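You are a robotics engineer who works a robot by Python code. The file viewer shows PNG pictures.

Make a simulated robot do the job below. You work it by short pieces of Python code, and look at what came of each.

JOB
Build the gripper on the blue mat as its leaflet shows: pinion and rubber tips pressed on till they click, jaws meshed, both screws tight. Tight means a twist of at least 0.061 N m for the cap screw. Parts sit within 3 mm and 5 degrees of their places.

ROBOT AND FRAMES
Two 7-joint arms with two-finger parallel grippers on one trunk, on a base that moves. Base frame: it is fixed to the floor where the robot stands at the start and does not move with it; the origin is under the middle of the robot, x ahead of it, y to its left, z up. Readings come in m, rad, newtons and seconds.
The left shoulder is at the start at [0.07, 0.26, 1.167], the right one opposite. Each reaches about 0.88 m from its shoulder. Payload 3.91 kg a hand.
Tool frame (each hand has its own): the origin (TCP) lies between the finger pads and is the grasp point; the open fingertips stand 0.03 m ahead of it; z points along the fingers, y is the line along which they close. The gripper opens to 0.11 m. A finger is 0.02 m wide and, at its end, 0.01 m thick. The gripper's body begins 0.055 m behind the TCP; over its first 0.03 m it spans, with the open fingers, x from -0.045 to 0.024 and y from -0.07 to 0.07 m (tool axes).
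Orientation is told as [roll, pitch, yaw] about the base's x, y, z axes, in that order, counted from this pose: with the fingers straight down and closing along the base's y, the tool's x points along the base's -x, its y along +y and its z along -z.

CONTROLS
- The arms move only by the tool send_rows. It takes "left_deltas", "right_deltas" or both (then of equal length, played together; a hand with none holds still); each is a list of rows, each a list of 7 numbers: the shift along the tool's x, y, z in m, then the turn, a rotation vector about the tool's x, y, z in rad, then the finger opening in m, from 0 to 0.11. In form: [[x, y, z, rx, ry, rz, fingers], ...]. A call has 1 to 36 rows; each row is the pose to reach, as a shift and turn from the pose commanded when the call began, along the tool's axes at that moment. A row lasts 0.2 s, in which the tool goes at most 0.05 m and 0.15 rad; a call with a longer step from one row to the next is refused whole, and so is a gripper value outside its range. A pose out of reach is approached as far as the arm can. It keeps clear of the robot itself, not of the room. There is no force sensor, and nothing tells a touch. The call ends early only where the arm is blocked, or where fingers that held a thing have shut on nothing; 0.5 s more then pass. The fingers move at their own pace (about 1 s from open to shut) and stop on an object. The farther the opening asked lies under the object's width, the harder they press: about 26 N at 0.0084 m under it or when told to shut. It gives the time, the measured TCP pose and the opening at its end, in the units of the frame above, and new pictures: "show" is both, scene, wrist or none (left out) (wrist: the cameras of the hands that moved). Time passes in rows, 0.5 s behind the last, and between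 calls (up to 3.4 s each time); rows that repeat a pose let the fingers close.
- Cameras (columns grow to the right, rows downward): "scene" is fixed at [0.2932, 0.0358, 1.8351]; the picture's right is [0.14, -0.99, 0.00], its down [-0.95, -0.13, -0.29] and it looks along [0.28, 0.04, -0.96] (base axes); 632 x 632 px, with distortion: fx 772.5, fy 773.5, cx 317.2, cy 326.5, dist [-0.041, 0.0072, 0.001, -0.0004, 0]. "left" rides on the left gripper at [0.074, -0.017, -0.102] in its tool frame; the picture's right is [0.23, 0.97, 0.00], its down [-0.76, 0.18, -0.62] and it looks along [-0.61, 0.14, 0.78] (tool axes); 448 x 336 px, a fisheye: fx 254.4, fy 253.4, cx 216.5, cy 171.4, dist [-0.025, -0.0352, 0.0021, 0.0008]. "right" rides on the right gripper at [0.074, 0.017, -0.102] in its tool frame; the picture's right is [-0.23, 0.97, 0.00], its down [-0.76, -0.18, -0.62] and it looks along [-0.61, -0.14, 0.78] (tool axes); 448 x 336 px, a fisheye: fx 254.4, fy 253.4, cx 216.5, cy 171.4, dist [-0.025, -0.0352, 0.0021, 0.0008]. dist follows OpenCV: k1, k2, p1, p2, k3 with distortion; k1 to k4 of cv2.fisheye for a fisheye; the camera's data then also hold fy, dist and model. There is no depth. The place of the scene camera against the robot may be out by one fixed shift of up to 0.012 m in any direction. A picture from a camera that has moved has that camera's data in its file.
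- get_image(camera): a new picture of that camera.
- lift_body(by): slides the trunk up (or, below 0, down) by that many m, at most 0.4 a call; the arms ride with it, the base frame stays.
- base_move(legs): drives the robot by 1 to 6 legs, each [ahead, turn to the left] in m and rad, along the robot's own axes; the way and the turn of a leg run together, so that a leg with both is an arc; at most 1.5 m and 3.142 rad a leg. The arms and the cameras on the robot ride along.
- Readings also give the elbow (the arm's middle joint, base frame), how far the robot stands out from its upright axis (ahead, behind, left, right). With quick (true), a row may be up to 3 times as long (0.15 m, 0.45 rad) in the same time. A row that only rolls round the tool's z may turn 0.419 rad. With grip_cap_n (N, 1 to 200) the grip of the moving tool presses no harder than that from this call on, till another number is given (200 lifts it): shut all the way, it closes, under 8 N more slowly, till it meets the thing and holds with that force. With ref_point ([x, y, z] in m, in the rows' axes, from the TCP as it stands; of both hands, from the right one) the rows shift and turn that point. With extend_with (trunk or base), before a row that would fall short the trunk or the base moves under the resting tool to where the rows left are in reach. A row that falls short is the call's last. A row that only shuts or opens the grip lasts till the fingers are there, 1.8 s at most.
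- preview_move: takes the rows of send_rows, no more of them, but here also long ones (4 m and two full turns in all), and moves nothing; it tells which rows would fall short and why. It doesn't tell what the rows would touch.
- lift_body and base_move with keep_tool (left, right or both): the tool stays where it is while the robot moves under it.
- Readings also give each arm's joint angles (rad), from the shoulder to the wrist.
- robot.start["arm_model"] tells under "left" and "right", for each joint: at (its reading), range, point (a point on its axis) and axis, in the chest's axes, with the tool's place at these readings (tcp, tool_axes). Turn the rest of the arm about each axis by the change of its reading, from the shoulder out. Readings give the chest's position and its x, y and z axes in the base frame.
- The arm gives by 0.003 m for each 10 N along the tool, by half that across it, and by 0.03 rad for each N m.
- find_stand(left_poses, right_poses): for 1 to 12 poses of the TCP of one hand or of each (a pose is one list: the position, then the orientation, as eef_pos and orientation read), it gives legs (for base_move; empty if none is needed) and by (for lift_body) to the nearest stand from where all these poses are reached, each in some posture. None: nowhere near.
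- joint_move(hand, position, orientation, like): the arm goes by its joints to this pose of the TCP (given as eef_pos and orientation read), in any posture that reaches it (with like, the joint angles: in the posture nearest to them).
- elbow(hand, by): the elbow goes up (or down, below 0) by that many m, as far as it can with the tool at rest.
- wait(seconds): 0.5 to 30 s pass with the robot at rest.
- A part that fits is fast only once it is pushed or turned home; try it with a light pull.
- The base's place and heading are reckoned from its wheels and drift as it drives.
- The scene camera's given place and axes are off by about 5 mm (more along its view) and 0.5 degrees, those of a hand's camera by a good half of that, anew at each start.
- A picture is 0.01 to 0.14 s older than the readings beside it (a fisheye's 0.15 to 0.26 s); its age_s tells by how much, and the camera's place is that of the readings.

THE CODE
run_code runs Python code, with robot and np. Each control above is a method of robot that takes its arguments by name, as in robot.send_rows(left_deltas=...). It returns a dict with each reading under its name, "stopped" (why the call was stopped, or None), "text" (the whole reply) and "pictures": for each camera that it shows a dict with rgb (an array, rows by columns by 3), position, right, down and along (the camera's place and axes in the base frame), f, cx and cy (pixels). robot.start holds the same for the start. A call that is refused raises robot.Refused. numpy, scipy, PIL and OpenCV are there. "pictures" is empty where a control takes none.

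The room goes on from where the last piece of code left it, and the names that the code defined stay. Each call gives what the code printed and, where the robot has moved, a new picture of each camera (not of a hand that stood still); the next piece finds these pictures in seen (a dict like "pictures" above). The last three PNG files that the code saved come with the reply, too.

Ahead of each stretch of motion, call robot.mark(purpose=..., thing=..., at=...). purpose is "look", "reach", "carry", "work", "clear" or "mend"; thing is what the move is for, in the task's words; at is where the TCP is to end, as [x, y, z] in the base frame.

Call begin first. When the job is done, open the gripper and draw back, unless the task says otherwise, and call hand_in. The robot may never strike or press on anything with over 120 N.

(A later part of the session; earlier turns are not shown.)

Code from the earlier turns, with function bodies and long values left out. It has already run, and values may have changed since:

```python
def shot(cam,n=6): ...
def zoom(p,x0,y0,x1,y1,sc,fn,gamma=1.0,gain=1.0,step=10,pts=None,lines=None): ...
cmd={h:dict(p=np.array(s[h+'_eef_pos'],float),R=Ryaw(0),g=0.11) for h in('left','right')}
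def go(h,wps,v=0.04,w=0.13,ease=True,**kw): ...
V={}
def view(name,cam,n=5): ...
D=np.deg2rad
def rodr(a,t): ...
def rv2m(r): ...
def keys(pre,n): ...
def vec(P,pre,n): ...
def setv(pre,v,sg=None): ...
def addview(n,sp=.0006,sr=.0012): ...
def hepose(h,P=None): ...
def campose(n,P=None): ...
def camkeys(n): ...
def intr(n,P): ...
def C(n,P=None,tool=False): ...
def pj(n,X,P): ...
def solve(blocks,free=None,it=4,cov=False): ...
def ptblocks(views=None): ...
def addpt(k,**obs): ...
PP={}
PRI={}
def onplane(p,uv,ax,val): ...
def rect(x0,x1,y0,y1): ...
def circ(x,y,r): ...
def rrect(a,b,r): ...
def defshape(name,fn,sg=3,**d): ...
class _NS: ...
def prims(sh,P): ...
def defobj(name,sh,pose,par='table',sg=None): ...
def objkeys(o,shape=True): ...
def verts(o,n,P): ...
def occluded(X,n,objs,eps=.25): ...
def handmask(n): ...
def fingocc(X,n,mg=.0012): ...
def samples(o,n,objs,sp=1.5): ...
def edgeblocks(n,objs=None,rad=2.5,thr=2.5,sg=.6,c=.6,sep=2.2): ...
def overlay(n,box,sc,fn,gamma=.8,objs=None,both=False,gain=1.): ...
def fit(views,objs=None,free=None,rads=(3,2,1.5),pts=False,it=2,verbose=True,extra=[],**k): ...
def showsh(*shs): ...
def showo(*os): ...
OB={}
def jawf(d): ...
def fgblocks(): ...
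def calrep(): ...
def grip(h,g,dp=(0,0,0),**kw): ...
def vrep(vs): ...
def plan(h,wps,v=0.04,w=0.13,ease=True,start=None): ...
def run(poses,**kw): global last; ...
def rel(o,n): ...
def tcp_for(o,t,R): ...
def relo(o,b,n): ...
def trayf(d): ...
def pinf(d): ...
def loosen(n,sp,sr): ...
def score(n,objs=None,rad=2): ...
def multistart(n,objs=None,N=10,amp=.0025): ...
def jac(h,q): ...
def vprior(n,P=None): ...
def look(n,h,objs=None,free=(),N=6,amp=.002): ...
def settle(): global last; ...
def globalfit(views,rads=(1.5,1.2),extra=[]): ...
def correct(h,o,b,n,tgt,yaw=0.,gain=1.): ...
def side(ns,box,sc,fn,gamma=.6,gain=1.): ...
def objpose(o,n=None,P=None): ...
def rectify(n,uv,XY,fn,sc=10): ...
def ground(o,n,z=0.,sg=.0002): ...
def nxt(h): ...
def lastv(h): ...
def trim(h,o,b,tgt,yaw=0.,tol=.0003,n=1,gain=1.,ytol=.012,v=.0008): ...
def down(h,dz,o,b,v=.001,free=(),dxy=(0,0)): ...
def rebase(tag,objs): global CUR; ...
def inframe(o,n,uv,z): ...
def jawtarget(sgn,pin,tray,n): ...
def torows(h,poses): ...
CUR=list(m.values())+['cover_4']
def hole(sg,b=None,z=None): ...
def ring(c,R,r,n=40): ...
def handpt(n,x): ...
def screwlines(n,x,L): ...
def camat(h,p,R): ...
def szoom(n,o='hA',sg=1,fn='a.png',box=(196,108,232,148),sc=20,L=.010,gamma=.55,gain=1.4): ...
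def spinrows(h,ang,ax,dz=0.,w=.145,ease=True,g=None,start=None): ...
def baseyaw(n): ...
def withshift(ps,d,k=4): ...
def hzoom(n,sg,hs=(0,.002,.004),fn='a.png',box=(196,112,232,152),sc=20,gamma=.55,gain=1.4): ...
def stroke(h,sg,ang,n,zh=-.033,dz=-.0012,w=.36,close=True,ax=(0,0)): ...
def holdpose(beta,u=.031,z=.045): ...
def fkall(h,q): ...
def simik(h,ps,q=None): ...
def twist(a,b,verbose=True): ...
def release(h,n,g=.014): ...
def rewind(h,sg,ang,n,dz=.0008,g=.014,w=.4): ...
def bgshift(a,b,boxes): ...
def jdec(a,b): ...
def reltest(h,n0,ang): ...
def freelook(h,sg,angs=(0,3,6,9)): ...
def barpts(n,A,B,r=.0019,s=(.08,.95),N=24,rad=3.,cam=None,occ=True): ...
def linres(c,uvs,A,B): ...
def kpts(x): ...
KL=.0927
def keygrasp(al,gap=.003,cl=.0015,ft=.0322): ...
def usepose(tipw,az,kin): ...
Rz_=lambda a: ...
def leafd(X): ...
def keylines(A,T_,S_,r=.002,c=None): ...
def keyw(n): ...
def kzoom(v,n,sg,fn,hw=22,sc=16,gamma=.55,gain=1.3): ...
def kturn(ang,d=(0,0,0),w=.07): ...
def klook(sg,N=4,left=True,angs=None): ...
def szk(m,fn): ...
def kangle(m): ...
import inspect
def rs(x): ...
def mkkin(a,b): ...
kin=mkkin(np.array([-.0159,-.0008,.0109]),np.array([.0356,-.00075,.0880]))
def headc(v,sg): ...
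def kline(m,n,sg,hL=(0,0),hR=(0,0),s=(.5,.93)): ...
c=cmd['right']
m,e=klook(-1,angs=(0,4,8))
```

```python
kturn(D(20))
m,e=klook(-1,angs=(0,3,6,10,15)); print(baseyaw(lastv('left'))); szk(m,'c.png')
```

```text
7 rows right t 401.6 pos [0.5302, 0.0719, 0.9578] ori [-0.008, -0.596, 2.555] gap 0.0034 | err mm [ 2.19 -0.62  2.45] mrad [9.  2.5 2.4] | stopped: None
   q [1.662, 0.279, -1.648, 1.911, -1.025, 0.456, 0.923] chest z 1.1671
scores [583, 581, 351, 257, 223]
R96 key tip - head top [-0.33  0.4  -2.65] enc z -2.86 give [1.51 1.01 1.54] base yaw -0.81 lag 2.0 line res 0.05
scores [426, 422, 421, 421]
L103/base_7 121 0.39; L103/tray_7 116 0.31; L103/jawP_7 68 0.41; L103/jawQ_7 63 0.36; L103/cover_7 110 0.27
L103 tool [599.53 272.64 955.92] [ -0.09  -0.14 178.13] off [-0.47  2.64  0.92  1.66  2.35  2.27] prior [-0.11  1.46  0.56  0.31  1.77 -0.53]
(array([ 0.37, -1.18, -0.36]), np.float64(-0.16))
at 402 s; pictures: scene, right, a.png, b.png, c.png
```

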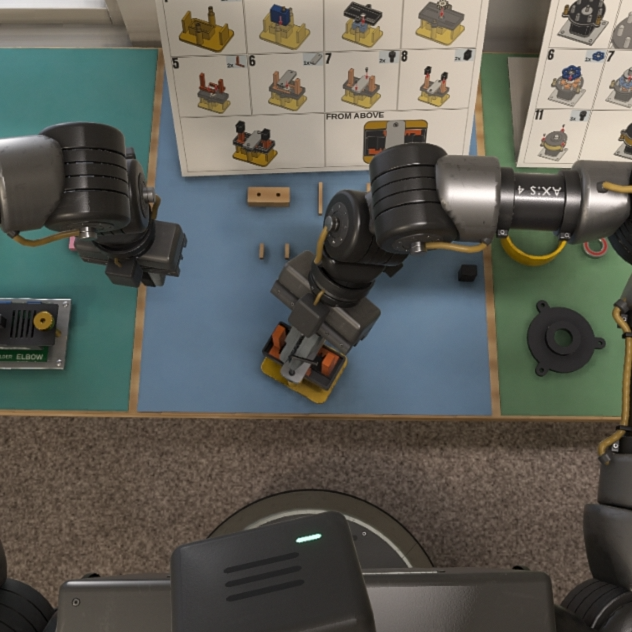

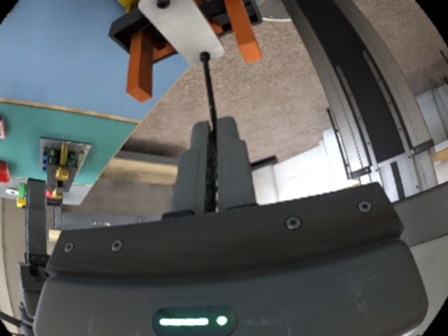

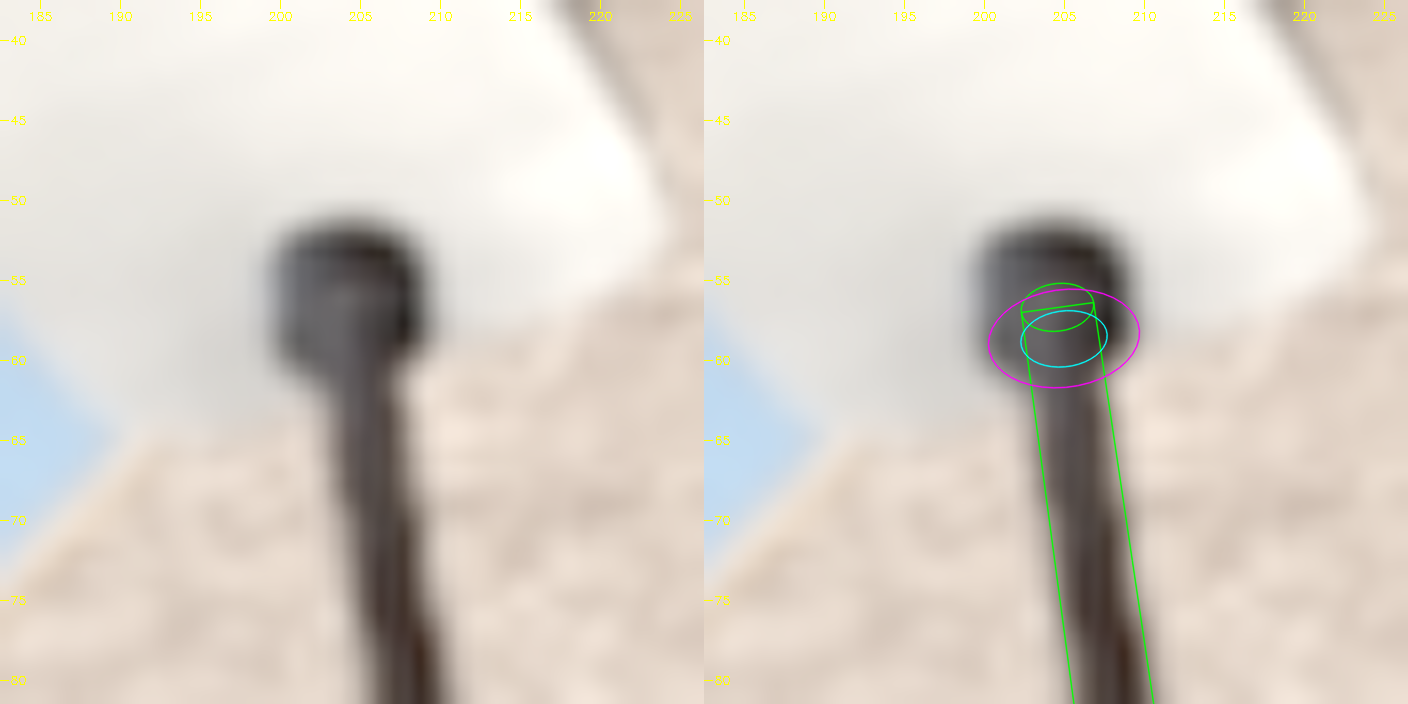

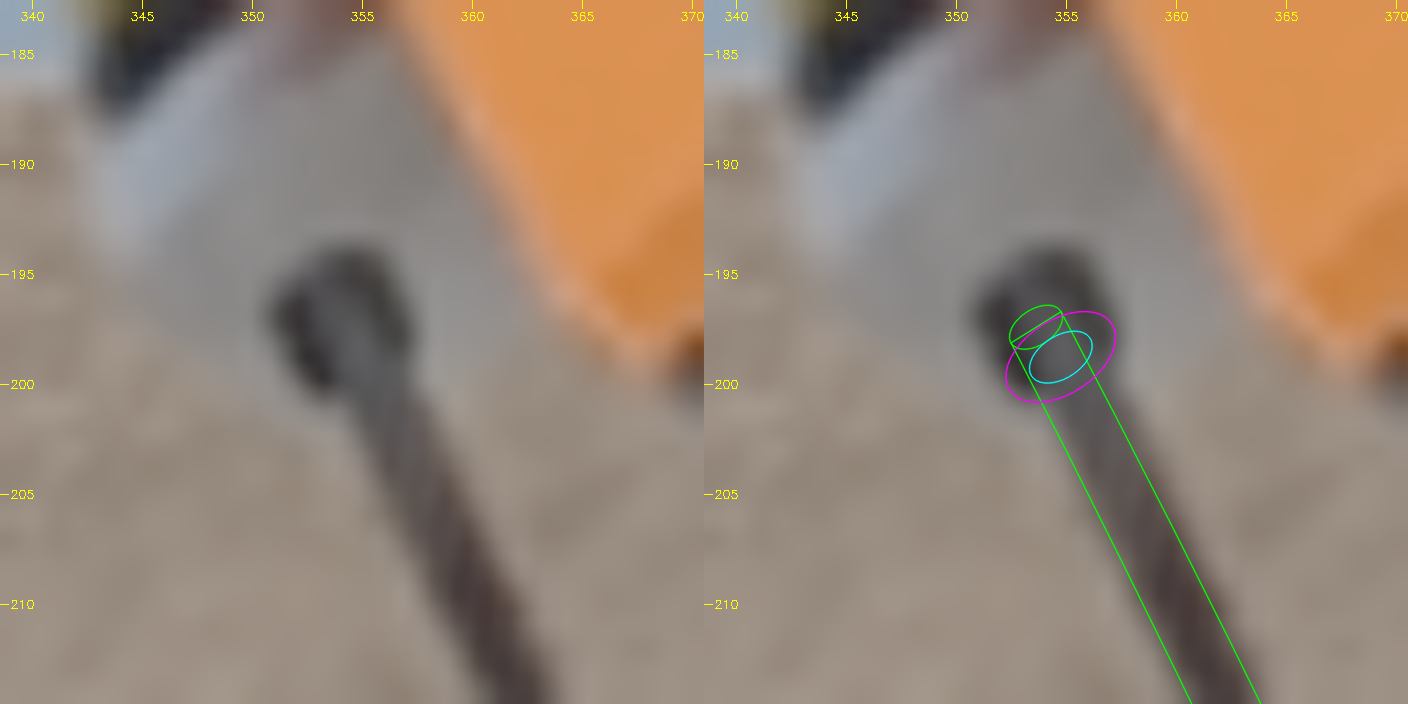

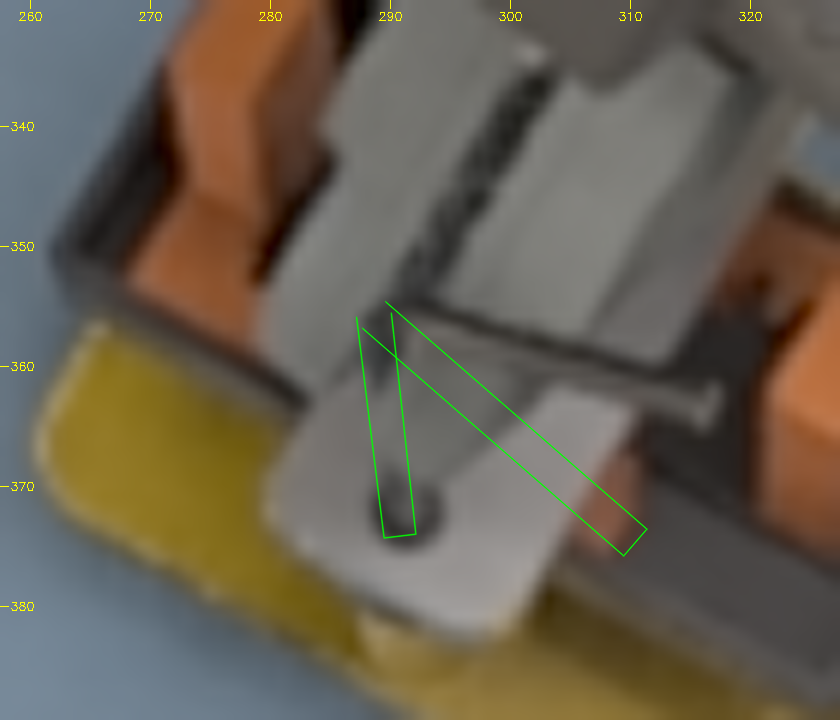

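```python
kturn(D(15),d=(.0005,.0003,0))
m,e=klook(-1,angs=(0,3,6,10,14)); print(baseyaw(lastv('left'))); szk(m,'c.png')
```

```text
6 rows right t 403.5 pos [0.5257, 0.07, 0.9577] ori [-0.009, -0.593, 2.294] gap 0.0033 | err mm [0.69 0.81 2.35] mrad [ 7.7 -2.5  2.6] | stopped: None
   q [1.62, 0.353, -1.592, 2.046, -0.991, 0.272, 1.21] chest z 1.167
scores [564, 567, 494, 272, 286]
R97 key tip - head top [-0.41  1.13 -2.8 ] enc z -2.21 give [0.45 1.37 2.19] base yaw -2.0 lag 2.9 line res -0.14
scores [350, 345, 345, 291]
L104/base_7 116 0.45; L104/tray_7 95 0.45; L104/jawP_7 73 0.34; L104/jawQ_7 50 0.38; L104/cover_7 106 0.27
L104 tool [599.62 273.48 955.31] [ -0.12  -0.2  178.03] off [-0.38  3.48  0.31  2.22  3.37  0.49] prior [-0.04  1.43  0.56  0.33  1.79 -0.51]
(array([ 0.34, -2.06,  0.25]), np.float64(-0.06))
at 404 s; pictures: scene, right, a.png, b.png, c.png
```

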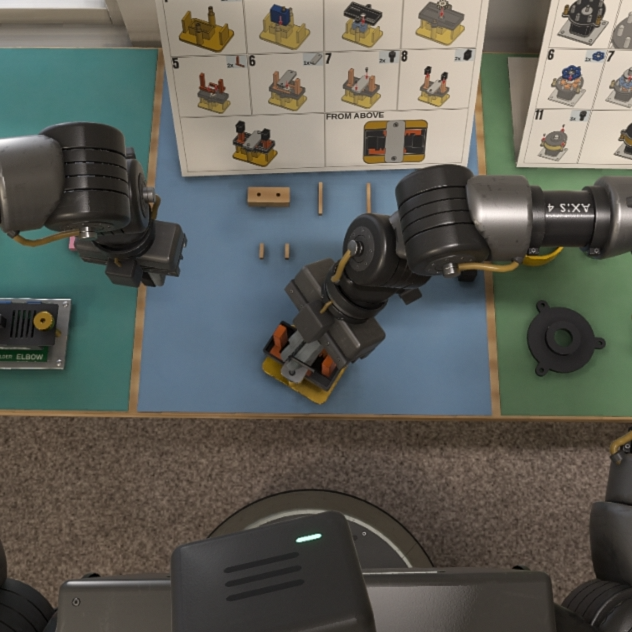

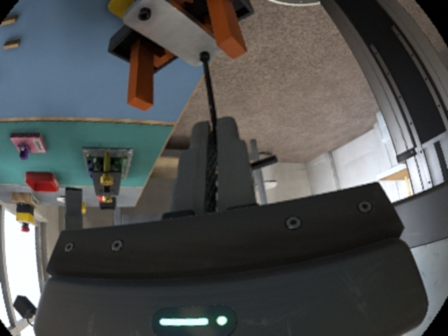

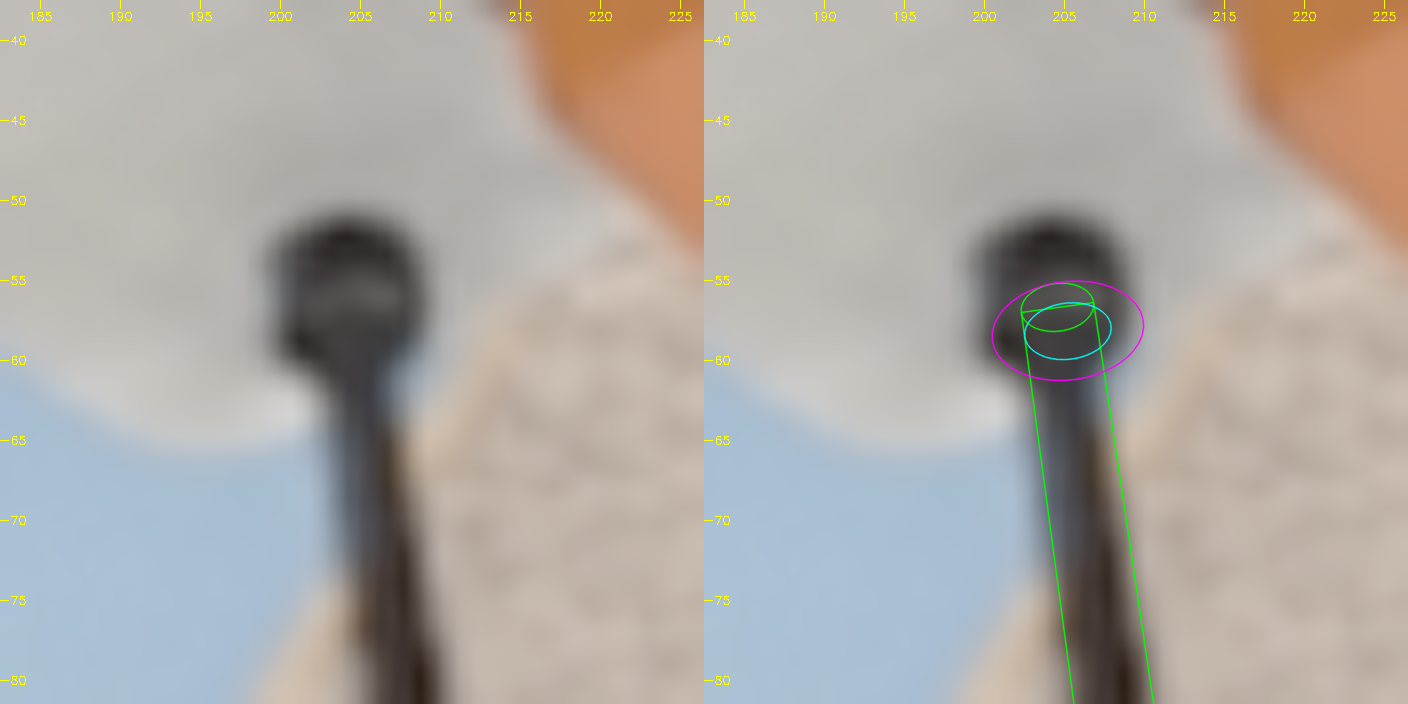

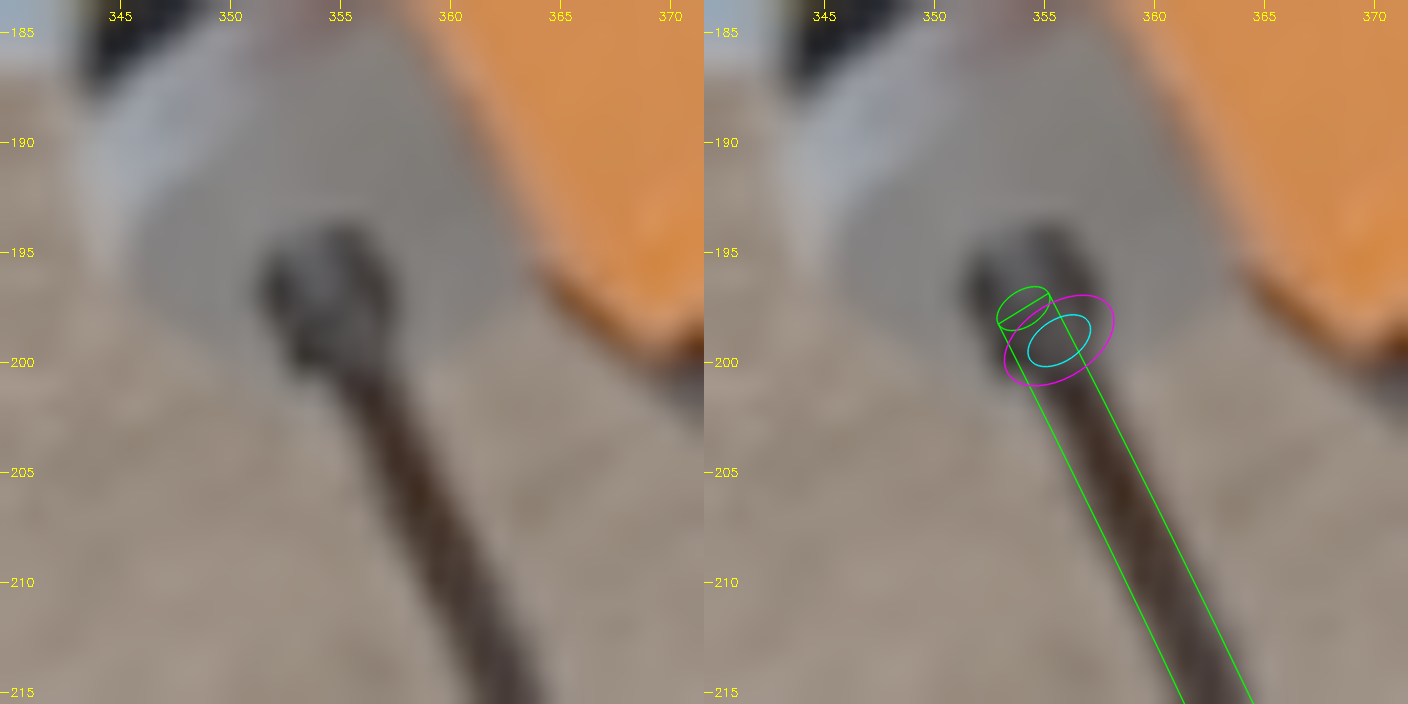

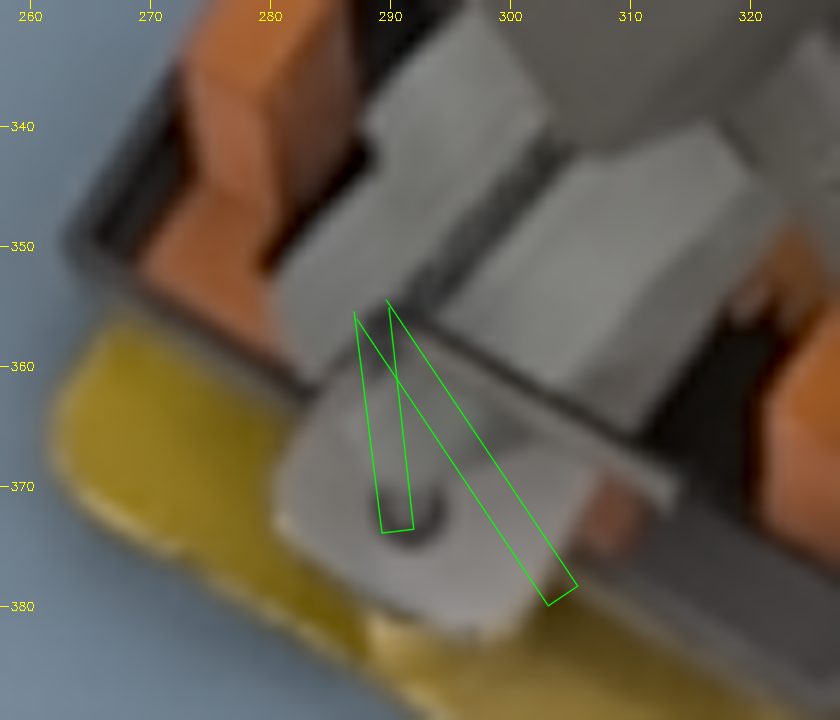

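```python
kturn(D(6),d=(0,0,-.0003),w=.04)
m,e=klook(-1,angs=(2,4,6,8),left=False); szk(m,'c.png')
```

```text
5 rows right t 405.1 pos [0.524, 0.0681, 0.9583] ori [-0.004, -0.595, 2.19] gap 0.0034 | err mm [0.63 0.08 3.25] mrad [6.6 1.2 6.1] | stopped: None
   q [1.607, 0.374, -1.578, 2.093, -0.984, 0.202, 1.319] chest z 1.167
scores [397, 537, 541, 542]
R98 key tip - head top [-0.83  1.12 -2.77] enc z -2.2 give [0.36 1.05 2.5 ] base yaw -5.02 lag 6.3 line res -0.45
at 406 s; pictures: scene, right, a.png, c.png
```

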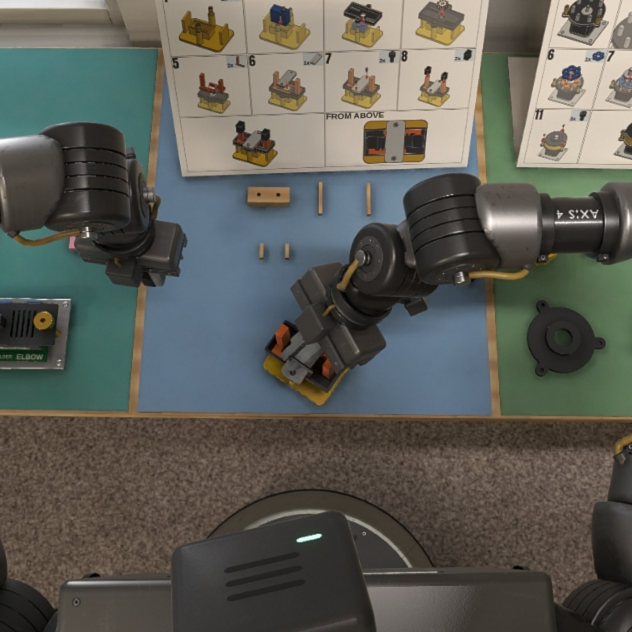

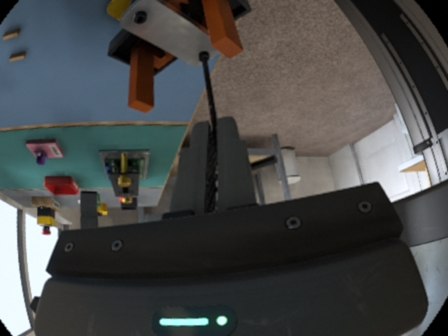

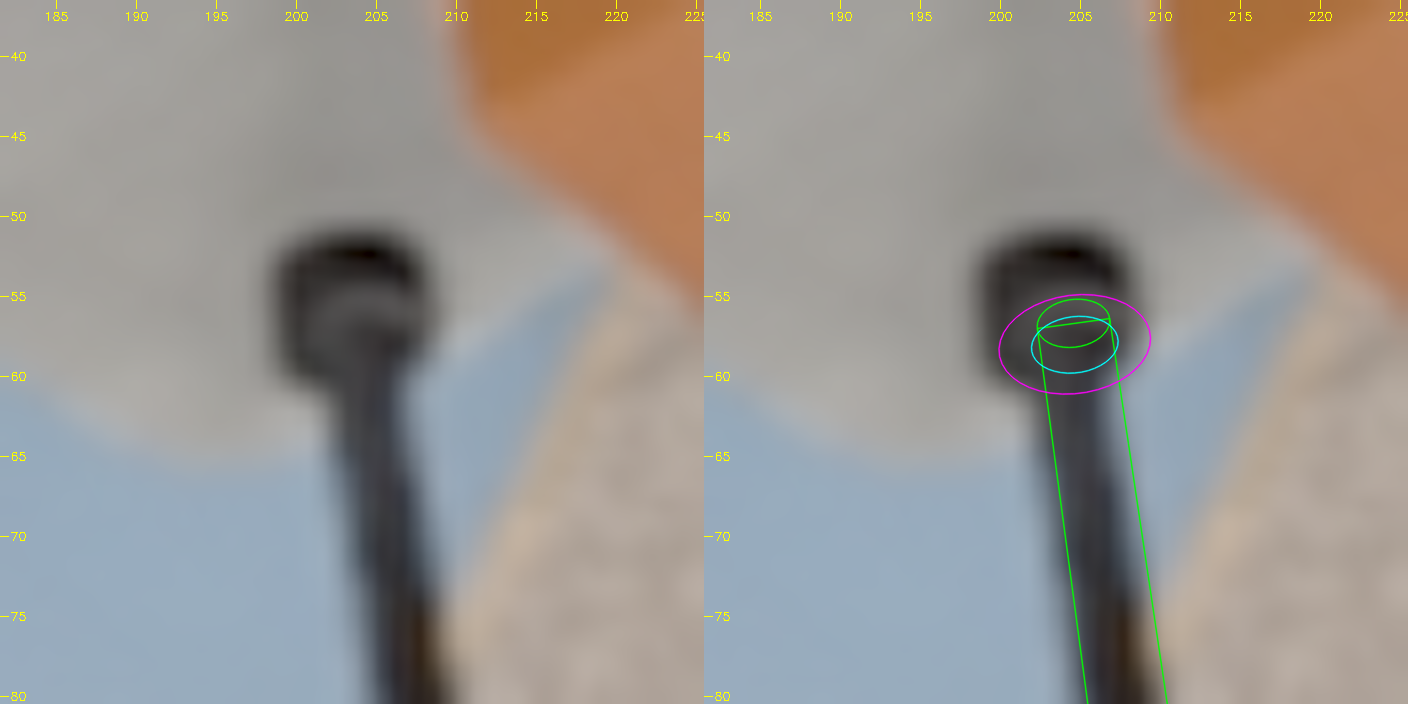

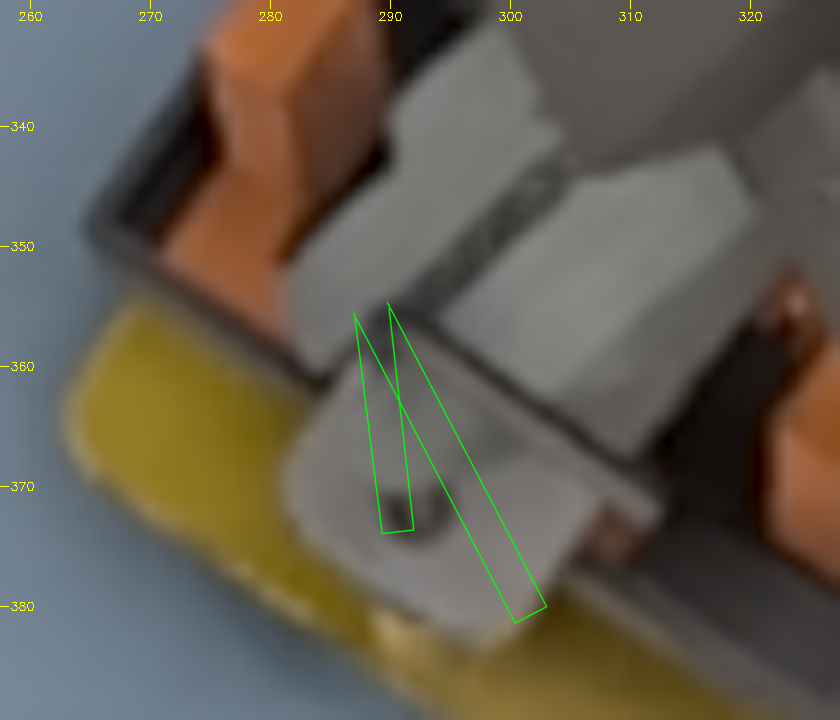

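```python
c=cmd['right']; ax=c['R']@(kin[0]+kin[1][:,2]*KL)
robot.mark(purpose='clear',thing='hex key out of second cap screw',at=list(map(float,c['p']+[0,0,.025])))
ps=spinrows('right',D(2.5),ax,dz=.002,w=.025,ease=False)
p,R,g=ps[-1]; ps+=[(p+[0,0,dz],R,g) for dz in(.002,.005,.010,.017,.022,.023)]
run({'right':ps}); settle()
rebase(8,CUR); COV=CUR[4]; print(CUR)
b=vec(PP,'o:'+CUR[0],6); print(b,[PRI[f'o:{CUR[0]}:{i}'] for i in range(6)], OB[CUR[0]]['par'])
print([k for k in V if k.startswith('S')])
```

```text
8 rows right t 407.6 pos [0.5244, 0.068, 0.9795] ori [-0.003, -0.592, 2.227] gap 0.0034 | err mm [ 0.33 -0.49 -0.55] mrad [3.6 0.3 0. ] | stopped: None
   q [1.651, 0.367, -1.548, 2.087, -1.005, 0.271, 1.321] chest z 1.167
['base_8', 'tray_8', 'jawP_8', 'jawQ_8', 'cover_8']
[ 0.5432  0.0731 -0.     -0.      0.     -1.9389] [(0.5425378938391665, 0.002), (0.0733599788359539, 0.002), (0.0, 1e-06), (0.0, 1e-06), (0.0, 1e-06), (-1.9268434942017398, 0.02)] table
['S0', 'S1', 'S2', 'S3', 'S4', 'S5', 'S6', 'S7', 'S8', 'S9', 'S10', 'S11', 'S12', 'S13']
at 408 s; pictures: scene, right
```

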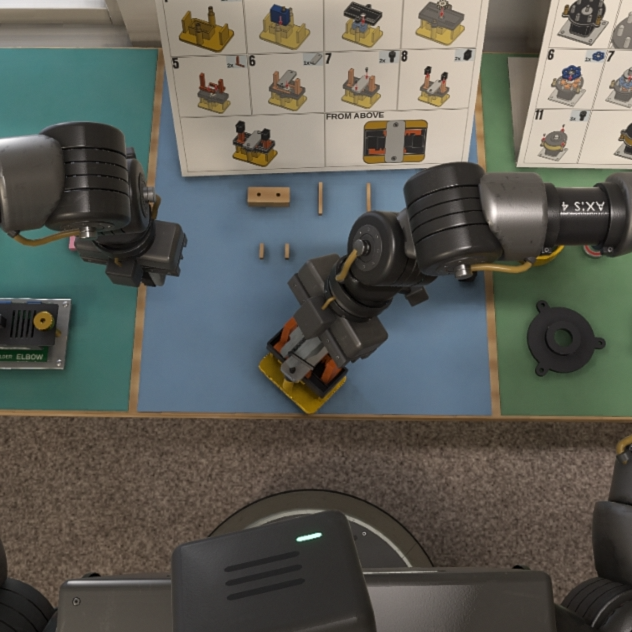

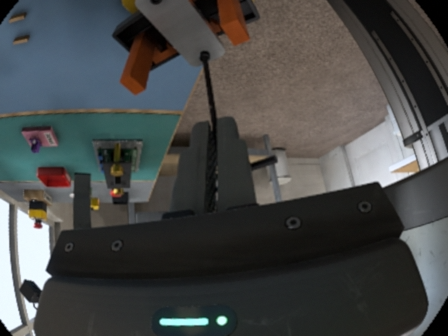

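```python
pl=shot('left',5); pr_=shot('right',5); psn=shot('scene',5)
zoom(pl,290,100,448,270,5,'a.png',gamma=.6,gain=1.2)
zoom(pr_,100,0,290,140,5,'b.png',gamma=.6,gain=1.2)
zoom(psn,240,290,380,430,6,'c.png',gamma=.7,gain=1.2)
```

```text
at 408 s; pictures: a.png, b.png, c.png
```

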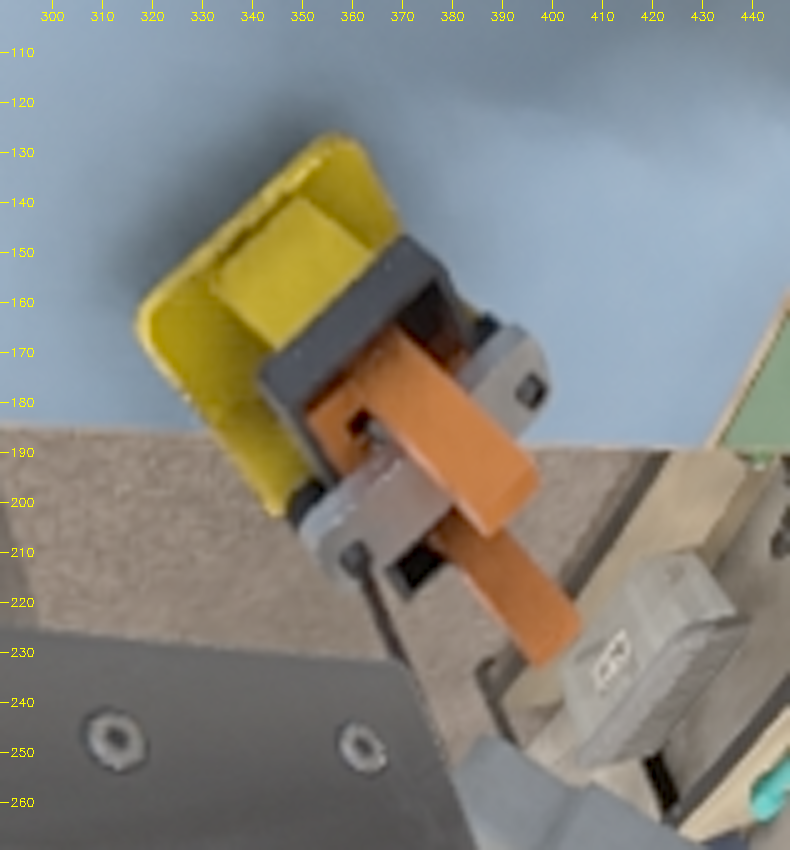

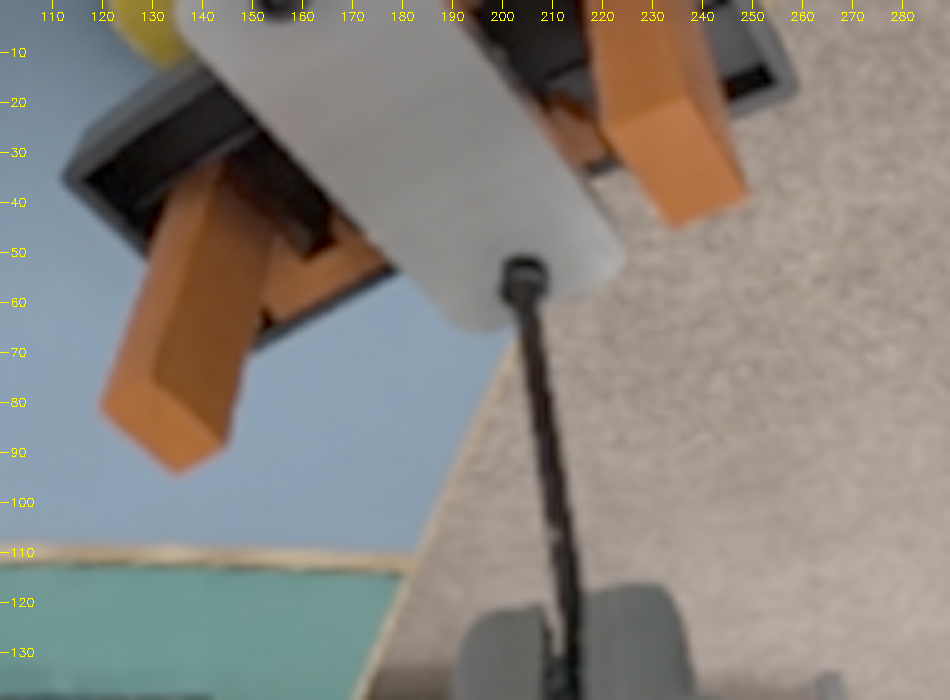

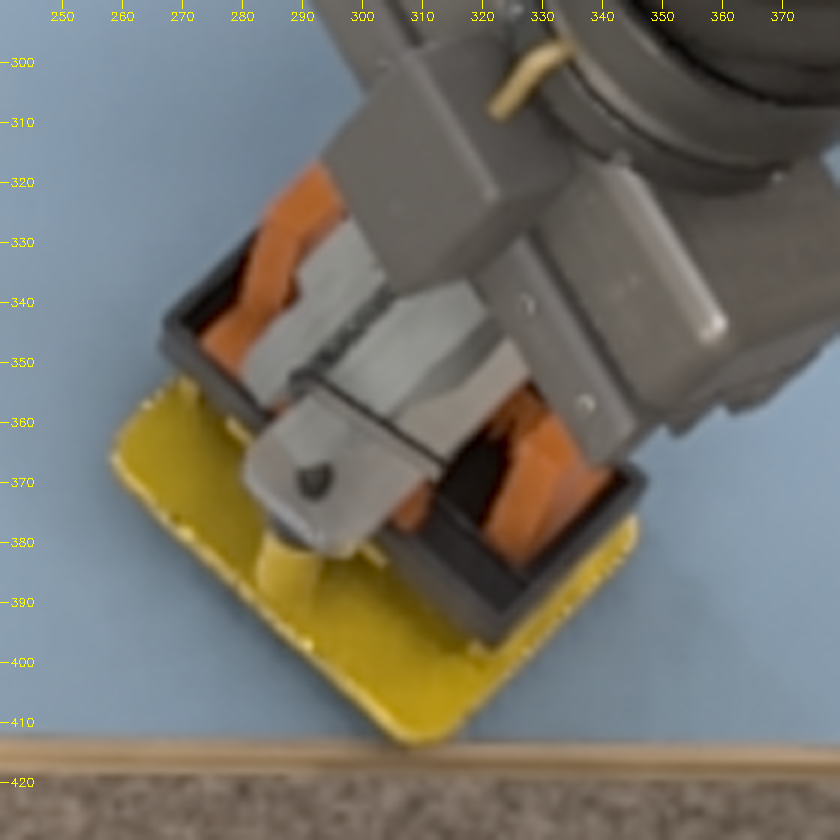

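```python
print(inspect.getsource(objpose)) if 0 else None
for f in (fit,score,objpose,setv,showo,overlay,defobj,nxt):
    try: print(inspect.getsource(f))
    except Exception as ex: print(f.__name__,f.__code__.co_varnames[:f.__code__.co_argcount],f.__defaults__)
print({o:(OB[o]['par'],np.round(vec(PP,'o:'+o,6)*1e3,1)) for o in CUR})
print(OB['base_8'].keys(), [ (k,round(v*1e3,1)) for k,v in PP.items() if k.startswith('s:base') or k.startswith('d:base') or 'base:' in k][:40])
```

```text
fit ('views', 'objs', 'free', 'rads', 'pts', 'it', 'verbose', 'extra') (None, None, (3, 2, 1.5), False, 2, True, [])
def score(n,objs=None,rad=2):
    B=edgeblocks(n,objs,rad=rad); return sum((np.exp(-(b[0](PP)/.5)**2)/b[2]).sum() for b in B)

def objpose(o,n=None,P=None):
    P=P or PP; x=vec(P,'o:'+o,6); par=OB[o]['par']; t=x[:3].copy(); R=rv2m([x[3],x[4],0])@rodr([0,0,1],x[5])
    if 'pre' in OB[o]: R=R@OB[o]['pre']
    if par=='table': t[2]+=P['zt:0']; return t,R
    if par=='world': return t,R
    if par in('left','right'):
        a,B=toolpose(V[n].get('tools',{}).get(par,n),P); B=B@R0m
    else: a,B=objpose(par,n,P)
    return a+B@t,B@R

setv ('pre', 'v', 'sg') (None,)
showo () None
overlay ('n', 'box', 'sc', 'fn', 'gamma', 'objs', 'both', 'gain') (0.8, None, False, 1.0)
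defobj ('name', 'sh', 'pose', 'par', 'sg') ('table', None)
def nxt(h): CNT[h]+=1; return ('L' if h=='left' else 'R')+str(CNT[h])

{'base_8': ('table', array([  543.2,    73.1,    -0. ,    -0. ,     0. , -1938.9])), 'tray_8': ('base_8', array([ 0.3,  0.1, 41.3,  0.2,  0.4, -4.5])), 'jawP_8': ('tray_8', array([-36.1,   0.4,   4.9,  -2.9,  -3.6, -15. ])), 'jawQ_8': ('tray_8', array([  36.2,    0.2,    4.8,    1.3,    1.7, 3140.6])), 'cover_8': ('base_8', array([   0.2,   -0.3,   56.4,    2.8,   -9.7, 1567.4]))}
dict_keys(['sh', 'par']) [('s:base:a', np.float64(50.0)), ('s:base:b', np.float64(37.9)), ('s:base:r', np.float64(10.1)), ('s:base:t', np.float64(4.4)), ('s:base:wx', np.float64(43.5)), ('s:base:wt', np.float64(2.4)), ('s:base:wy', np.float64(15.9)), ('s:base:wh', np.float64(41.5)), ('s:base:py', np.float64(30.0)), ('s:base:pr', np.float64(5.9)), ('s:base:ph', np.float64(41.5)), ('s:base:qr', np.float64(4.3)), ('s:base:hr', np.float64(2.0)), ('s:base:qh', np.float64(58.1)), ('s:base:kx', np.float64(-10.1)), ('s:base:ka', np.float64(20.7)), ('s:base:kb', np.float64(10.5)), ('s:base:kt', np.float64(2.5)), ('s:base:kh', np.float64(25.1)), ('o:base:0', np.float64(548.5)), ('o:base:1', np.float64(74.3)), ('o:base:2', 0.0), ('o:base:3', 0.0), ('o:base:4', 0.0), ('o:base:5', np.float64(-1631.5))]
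at 408 s; pictures: none, as the robot has not moved
```

```python
mR=nxt('right'); view(mR,'right'); addview(mR); V[mR]['objs']=list(CUR)
mL=nxt('left'); view(mL,'left'); addview(mL); V[mL]['objs']=list(CUR)
view('S14','scene'); addview('S14'); V['S14']['objs']=list(CUR)
setv('v:'+mR,vprior(mR),[.0012]*3+[.002]*3); setv('v:'+mL,vprior(mL),[.0003]*3+[.001]*3)
A,T_,S_=keyw(mR); print('tip',T_)
tb,Rb=objpose('base_7'); hl=Rb.T@(hole(-1)+[0,0,.0015]-tb); print(hl)
bk=keys('o:base_8',6); out=[]
for yaw in(-118,-121,-124,-127):
  for til in(11,14,17):
    Ry=rodr([0,0,1],D(yaw)); rv=-Ry[:,0]*D(til); Rr=rv2m(rv)@Ry; t=T_-Rr@hl
    setv('o:base_8',[t[0],t[1],t[2]-PP['zt:0'],rv[0],rv[1],D(yaw)],[.004,.004,.004,.08,.08,.08])
    fit([mL,'S14'],free=lambda k:k in bk,rads=(3,3,2,1.5,1.2),verbose=False)
    out.append((score(mL,CUR)+score('S14',CUR),vec(PP,'o:base_8',6)))
out.sort(key=lambda r:-r[0]); print([round(o[0]) for o in out])
setv('o:base_8',out[0][1],[.004,.004,.004,.08,.08,.08])
fit([mL,'S14',mR],free=lambda k:k in bk or k.startswith('v:'+mR+':'),rads=(2,1.5,1.2))
x=vec(PP,'o:base_8',6); print(x[:3],np.rad2deg(x[3:])); tb,Rb=objpose('base_8')
for su in(-1,1):
    for sv in(-1,1): print(su,sv,np.round((tb+Rb@[su*.045,sv*.0375,0]-[0,0,PP['zt:0']])*1e3,1))
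print('head',tb+Rb@hl)
overlay(mL,(290,100,448,270),5,'a.png'); overlay('S14',(240,290,380,430),6,'b.png'); overlay(mR,(100,0,290,140),5,'c.png')
```

```text
tip [0.5129 0.0845 0.8864]
[ 0.     -0.0304  0.064 ]
[953, 942, 735, 676, 641, 612, 578, 569, 551, 537, 503, 459]
L105/base_8 178 0.34; L105/tray_8 115 0.29; L105/jawP_8 87 0.26; L105/jawQ_8 47 0.32; L105/cover_8 106 0.42; S14/base_8 121 0.46; S14/tray_8 188 0.36; S14/jawP_8 70 0.19; S14/jawQ_8 60 0.38; S14/cover_8 51 0.28; R99/base_8 9 0.21; R99/tray_8 199 0.30; R99/jawP_8 204 0.42; R99/jawQ_8 69 0.34; R99/cover_8 137 0.31
[0.529  0.0727 0.0174] [   6.5375    8.3213 -124.3701]
-1 -1 [524.  130.5  24.8]
-1 1 [584.9  89.   11.1]
1 -1 [473.1  56.3  23.7]
1 1 [534.   14.8  10. ]
head [0.5136 0.0822 0.8862]
at 408 s; pictures: a.png, b.png, c.png
```

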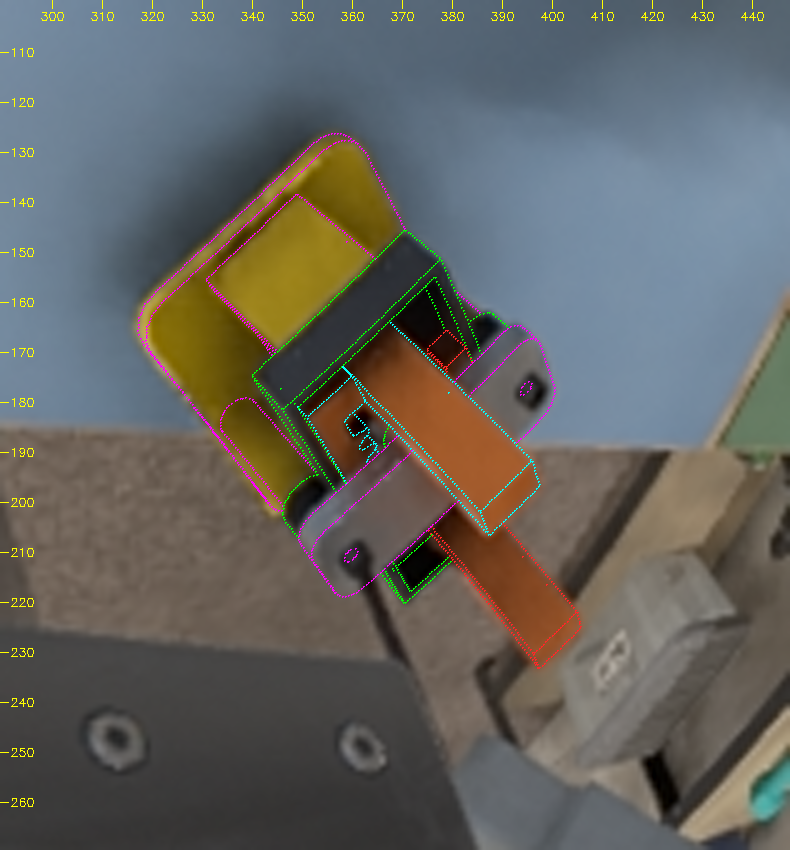

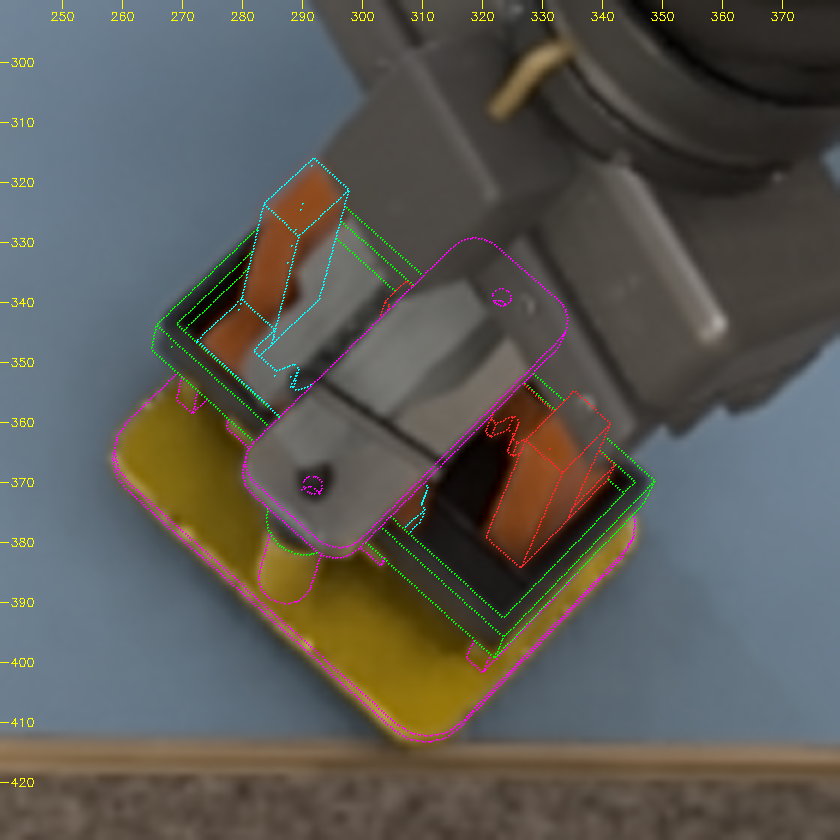

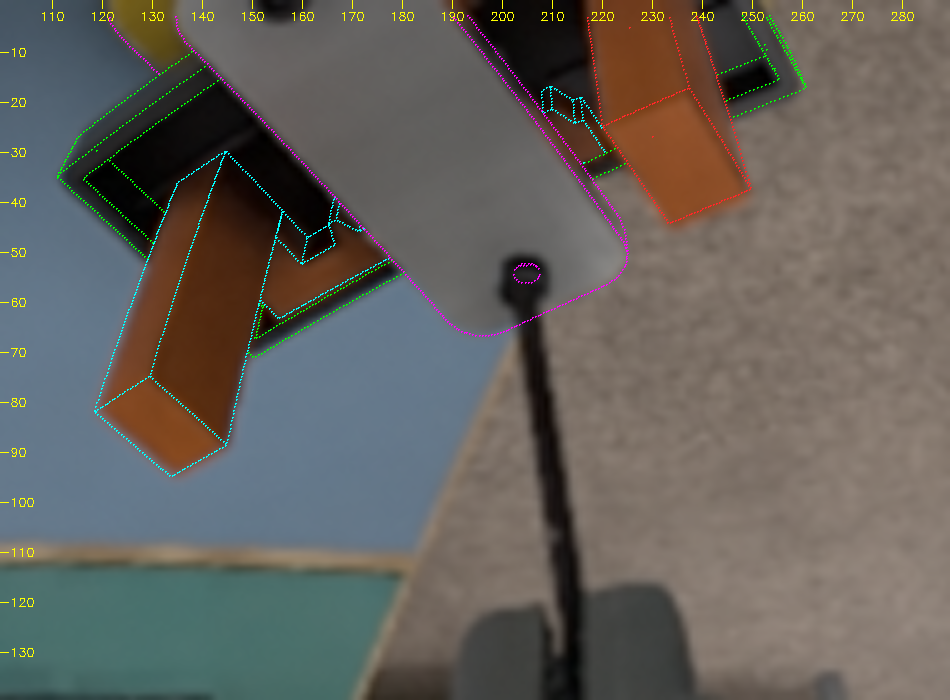

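```python
def fit6(tag,x0,sg=(.004,.004,.004,.08,.08,.08),yaws=(0,-3,3,-6,6),show=True):
    global COV
    rebase(tag,CUR); COV=CUR[4]; B='o:'+CUR[0]; bk=keys(B,6)
    mR=nxt('right'); mL=nxt('left'); S='S%d'%len([k for k in V if k.startswith('S')])
    for n,h in((mR,'right'),(mL,'left'),(S,'scene')): view(n,h); addview(n); V[n]['objs']=list(CUR)
    setv('v:'+mR,vprior(mR),[.0012]*3+[.002]*3); setv('v:'+mL,vprior(mL),[.0003]*3+[.001]*3); out=[]
    for x in np.atleast_2d(x0):
      for a in yaws:
        R=rv2m([x[3],x[4],0])@rodr([0,0,1],x[5]); hd=x[:3]+R@hl; Z=Rz_(D(a)); y=np.r_[hd-Z@R@hl,(Z@[x[3],x[4],0])[:2],x[5]+D(a)]
        setv(B,y,sg); fit([mL,S],free=lambda k:k in bk,rads=(3,3,2,1.5,1.2),verbose=False); out.append((score(mL,CUR)+score(S,CUR),vec(PP,B,6)))
    out.sort(key=lambda r:-r[0]); print([round(o[0]) for o in out]); setv(B,out[0][1],sg)
    fit([mL,S,mR],free=lambda k:k in bk or k.startswith('v:'+mR+':'),rads=(2,1.5,1.2),verbose=False)
    x=vec(PP,B,6); tb,Rb=objpose(CUR[0]); print(CUR[0],np.round(x[:3]*1e3,1),np.round(np.rad2deg(x[3:]),1),'corner z',[round((tb+Rb@[su*.045,sv*.0375,0])[2]*1e3-PP['zt:0']*1e3,1) for sv in(-1,1) for su in(-1,1)])
    return mR,mL,S
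def xof(t,R):
    z=R[:,2]; ax=np.cross([0,0,1],z); s=np.linalg.norm(ax); rv=ax/max(s,1e-9)*np.arcsin(s); Y=rv2m(rv).T@R
    return np.r_[t[0],t[1],t[2]-PP['zt:0'],rv[0],rv[1],np.arctan2(Y[1,0],Y[0,0])]
tb,Rb=objpose('base_8'); c=cmd['right']; ax=c['R']@(kin[0]+kin[1][:,2]*KL); hd=tb+Rb@hl
ang=D(29); Z=Rz_(ang); edge=hd+Z@(tb+Rb@[0,.0379,0]-hd)
Yf=Rz_(PP['o:base_8:5']+ang); tgt=np.array([.5485,.0743,PP['zt:0']+.004])+Yf@[0,.0379,0]; d=tgt-edge; print(d)
n=12; ps=[]
for i in range(1,n+1):
    s=(1-np.cos(np.pi*i/n))/2; Zs=Rz_(ang*s); a=np.array([ax[0],ax[1],0]); ps.append((c['p']+a-Zs@a+[d[0]*s,d[1]*s,d[2]*s**3],Zs@c['R'],0.))
robot.mark(purpose='mend',thing='set the base back down on the mat',at=list(map(float,ps[-1][0]+[-.013,0,-.015])))
run({'right':ps}); settle()
vs=fit6(9,xof(hd+d+Z@(tb-hd),Z@Rb))
overlay(vs[1],(290,100,448,270),5,'a.png'); overlay(vs[2],(240,290,380,430),6,'b.png')
```

```text
[ 0.0174 -0.0071 -0.0064]
12 rows right t 410.7 pos [0.5472, 0.0689, 0.973] ori [0.0, -0.595, 2.731] gap 0.0034 | err mm [-0.54  0.2  -0.62] mrad [ 1.9  5.8 -0.4] | stopped: None
   q [1.733, 0.225, -1.693, 1.78, -1.087, 0.628, 0.686] chest z 1.1677
[1082, 1075, 1059, 704, 610]
base_9 [549.3  76.2  11.5] [  2.3  10.8 -96.4] corner z [np.float64(19.4), np.float64(17.7), np.float64(5.2), np.float64(3.5)]
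at 411 s; pictures: scene, right, a.png, b.png
```

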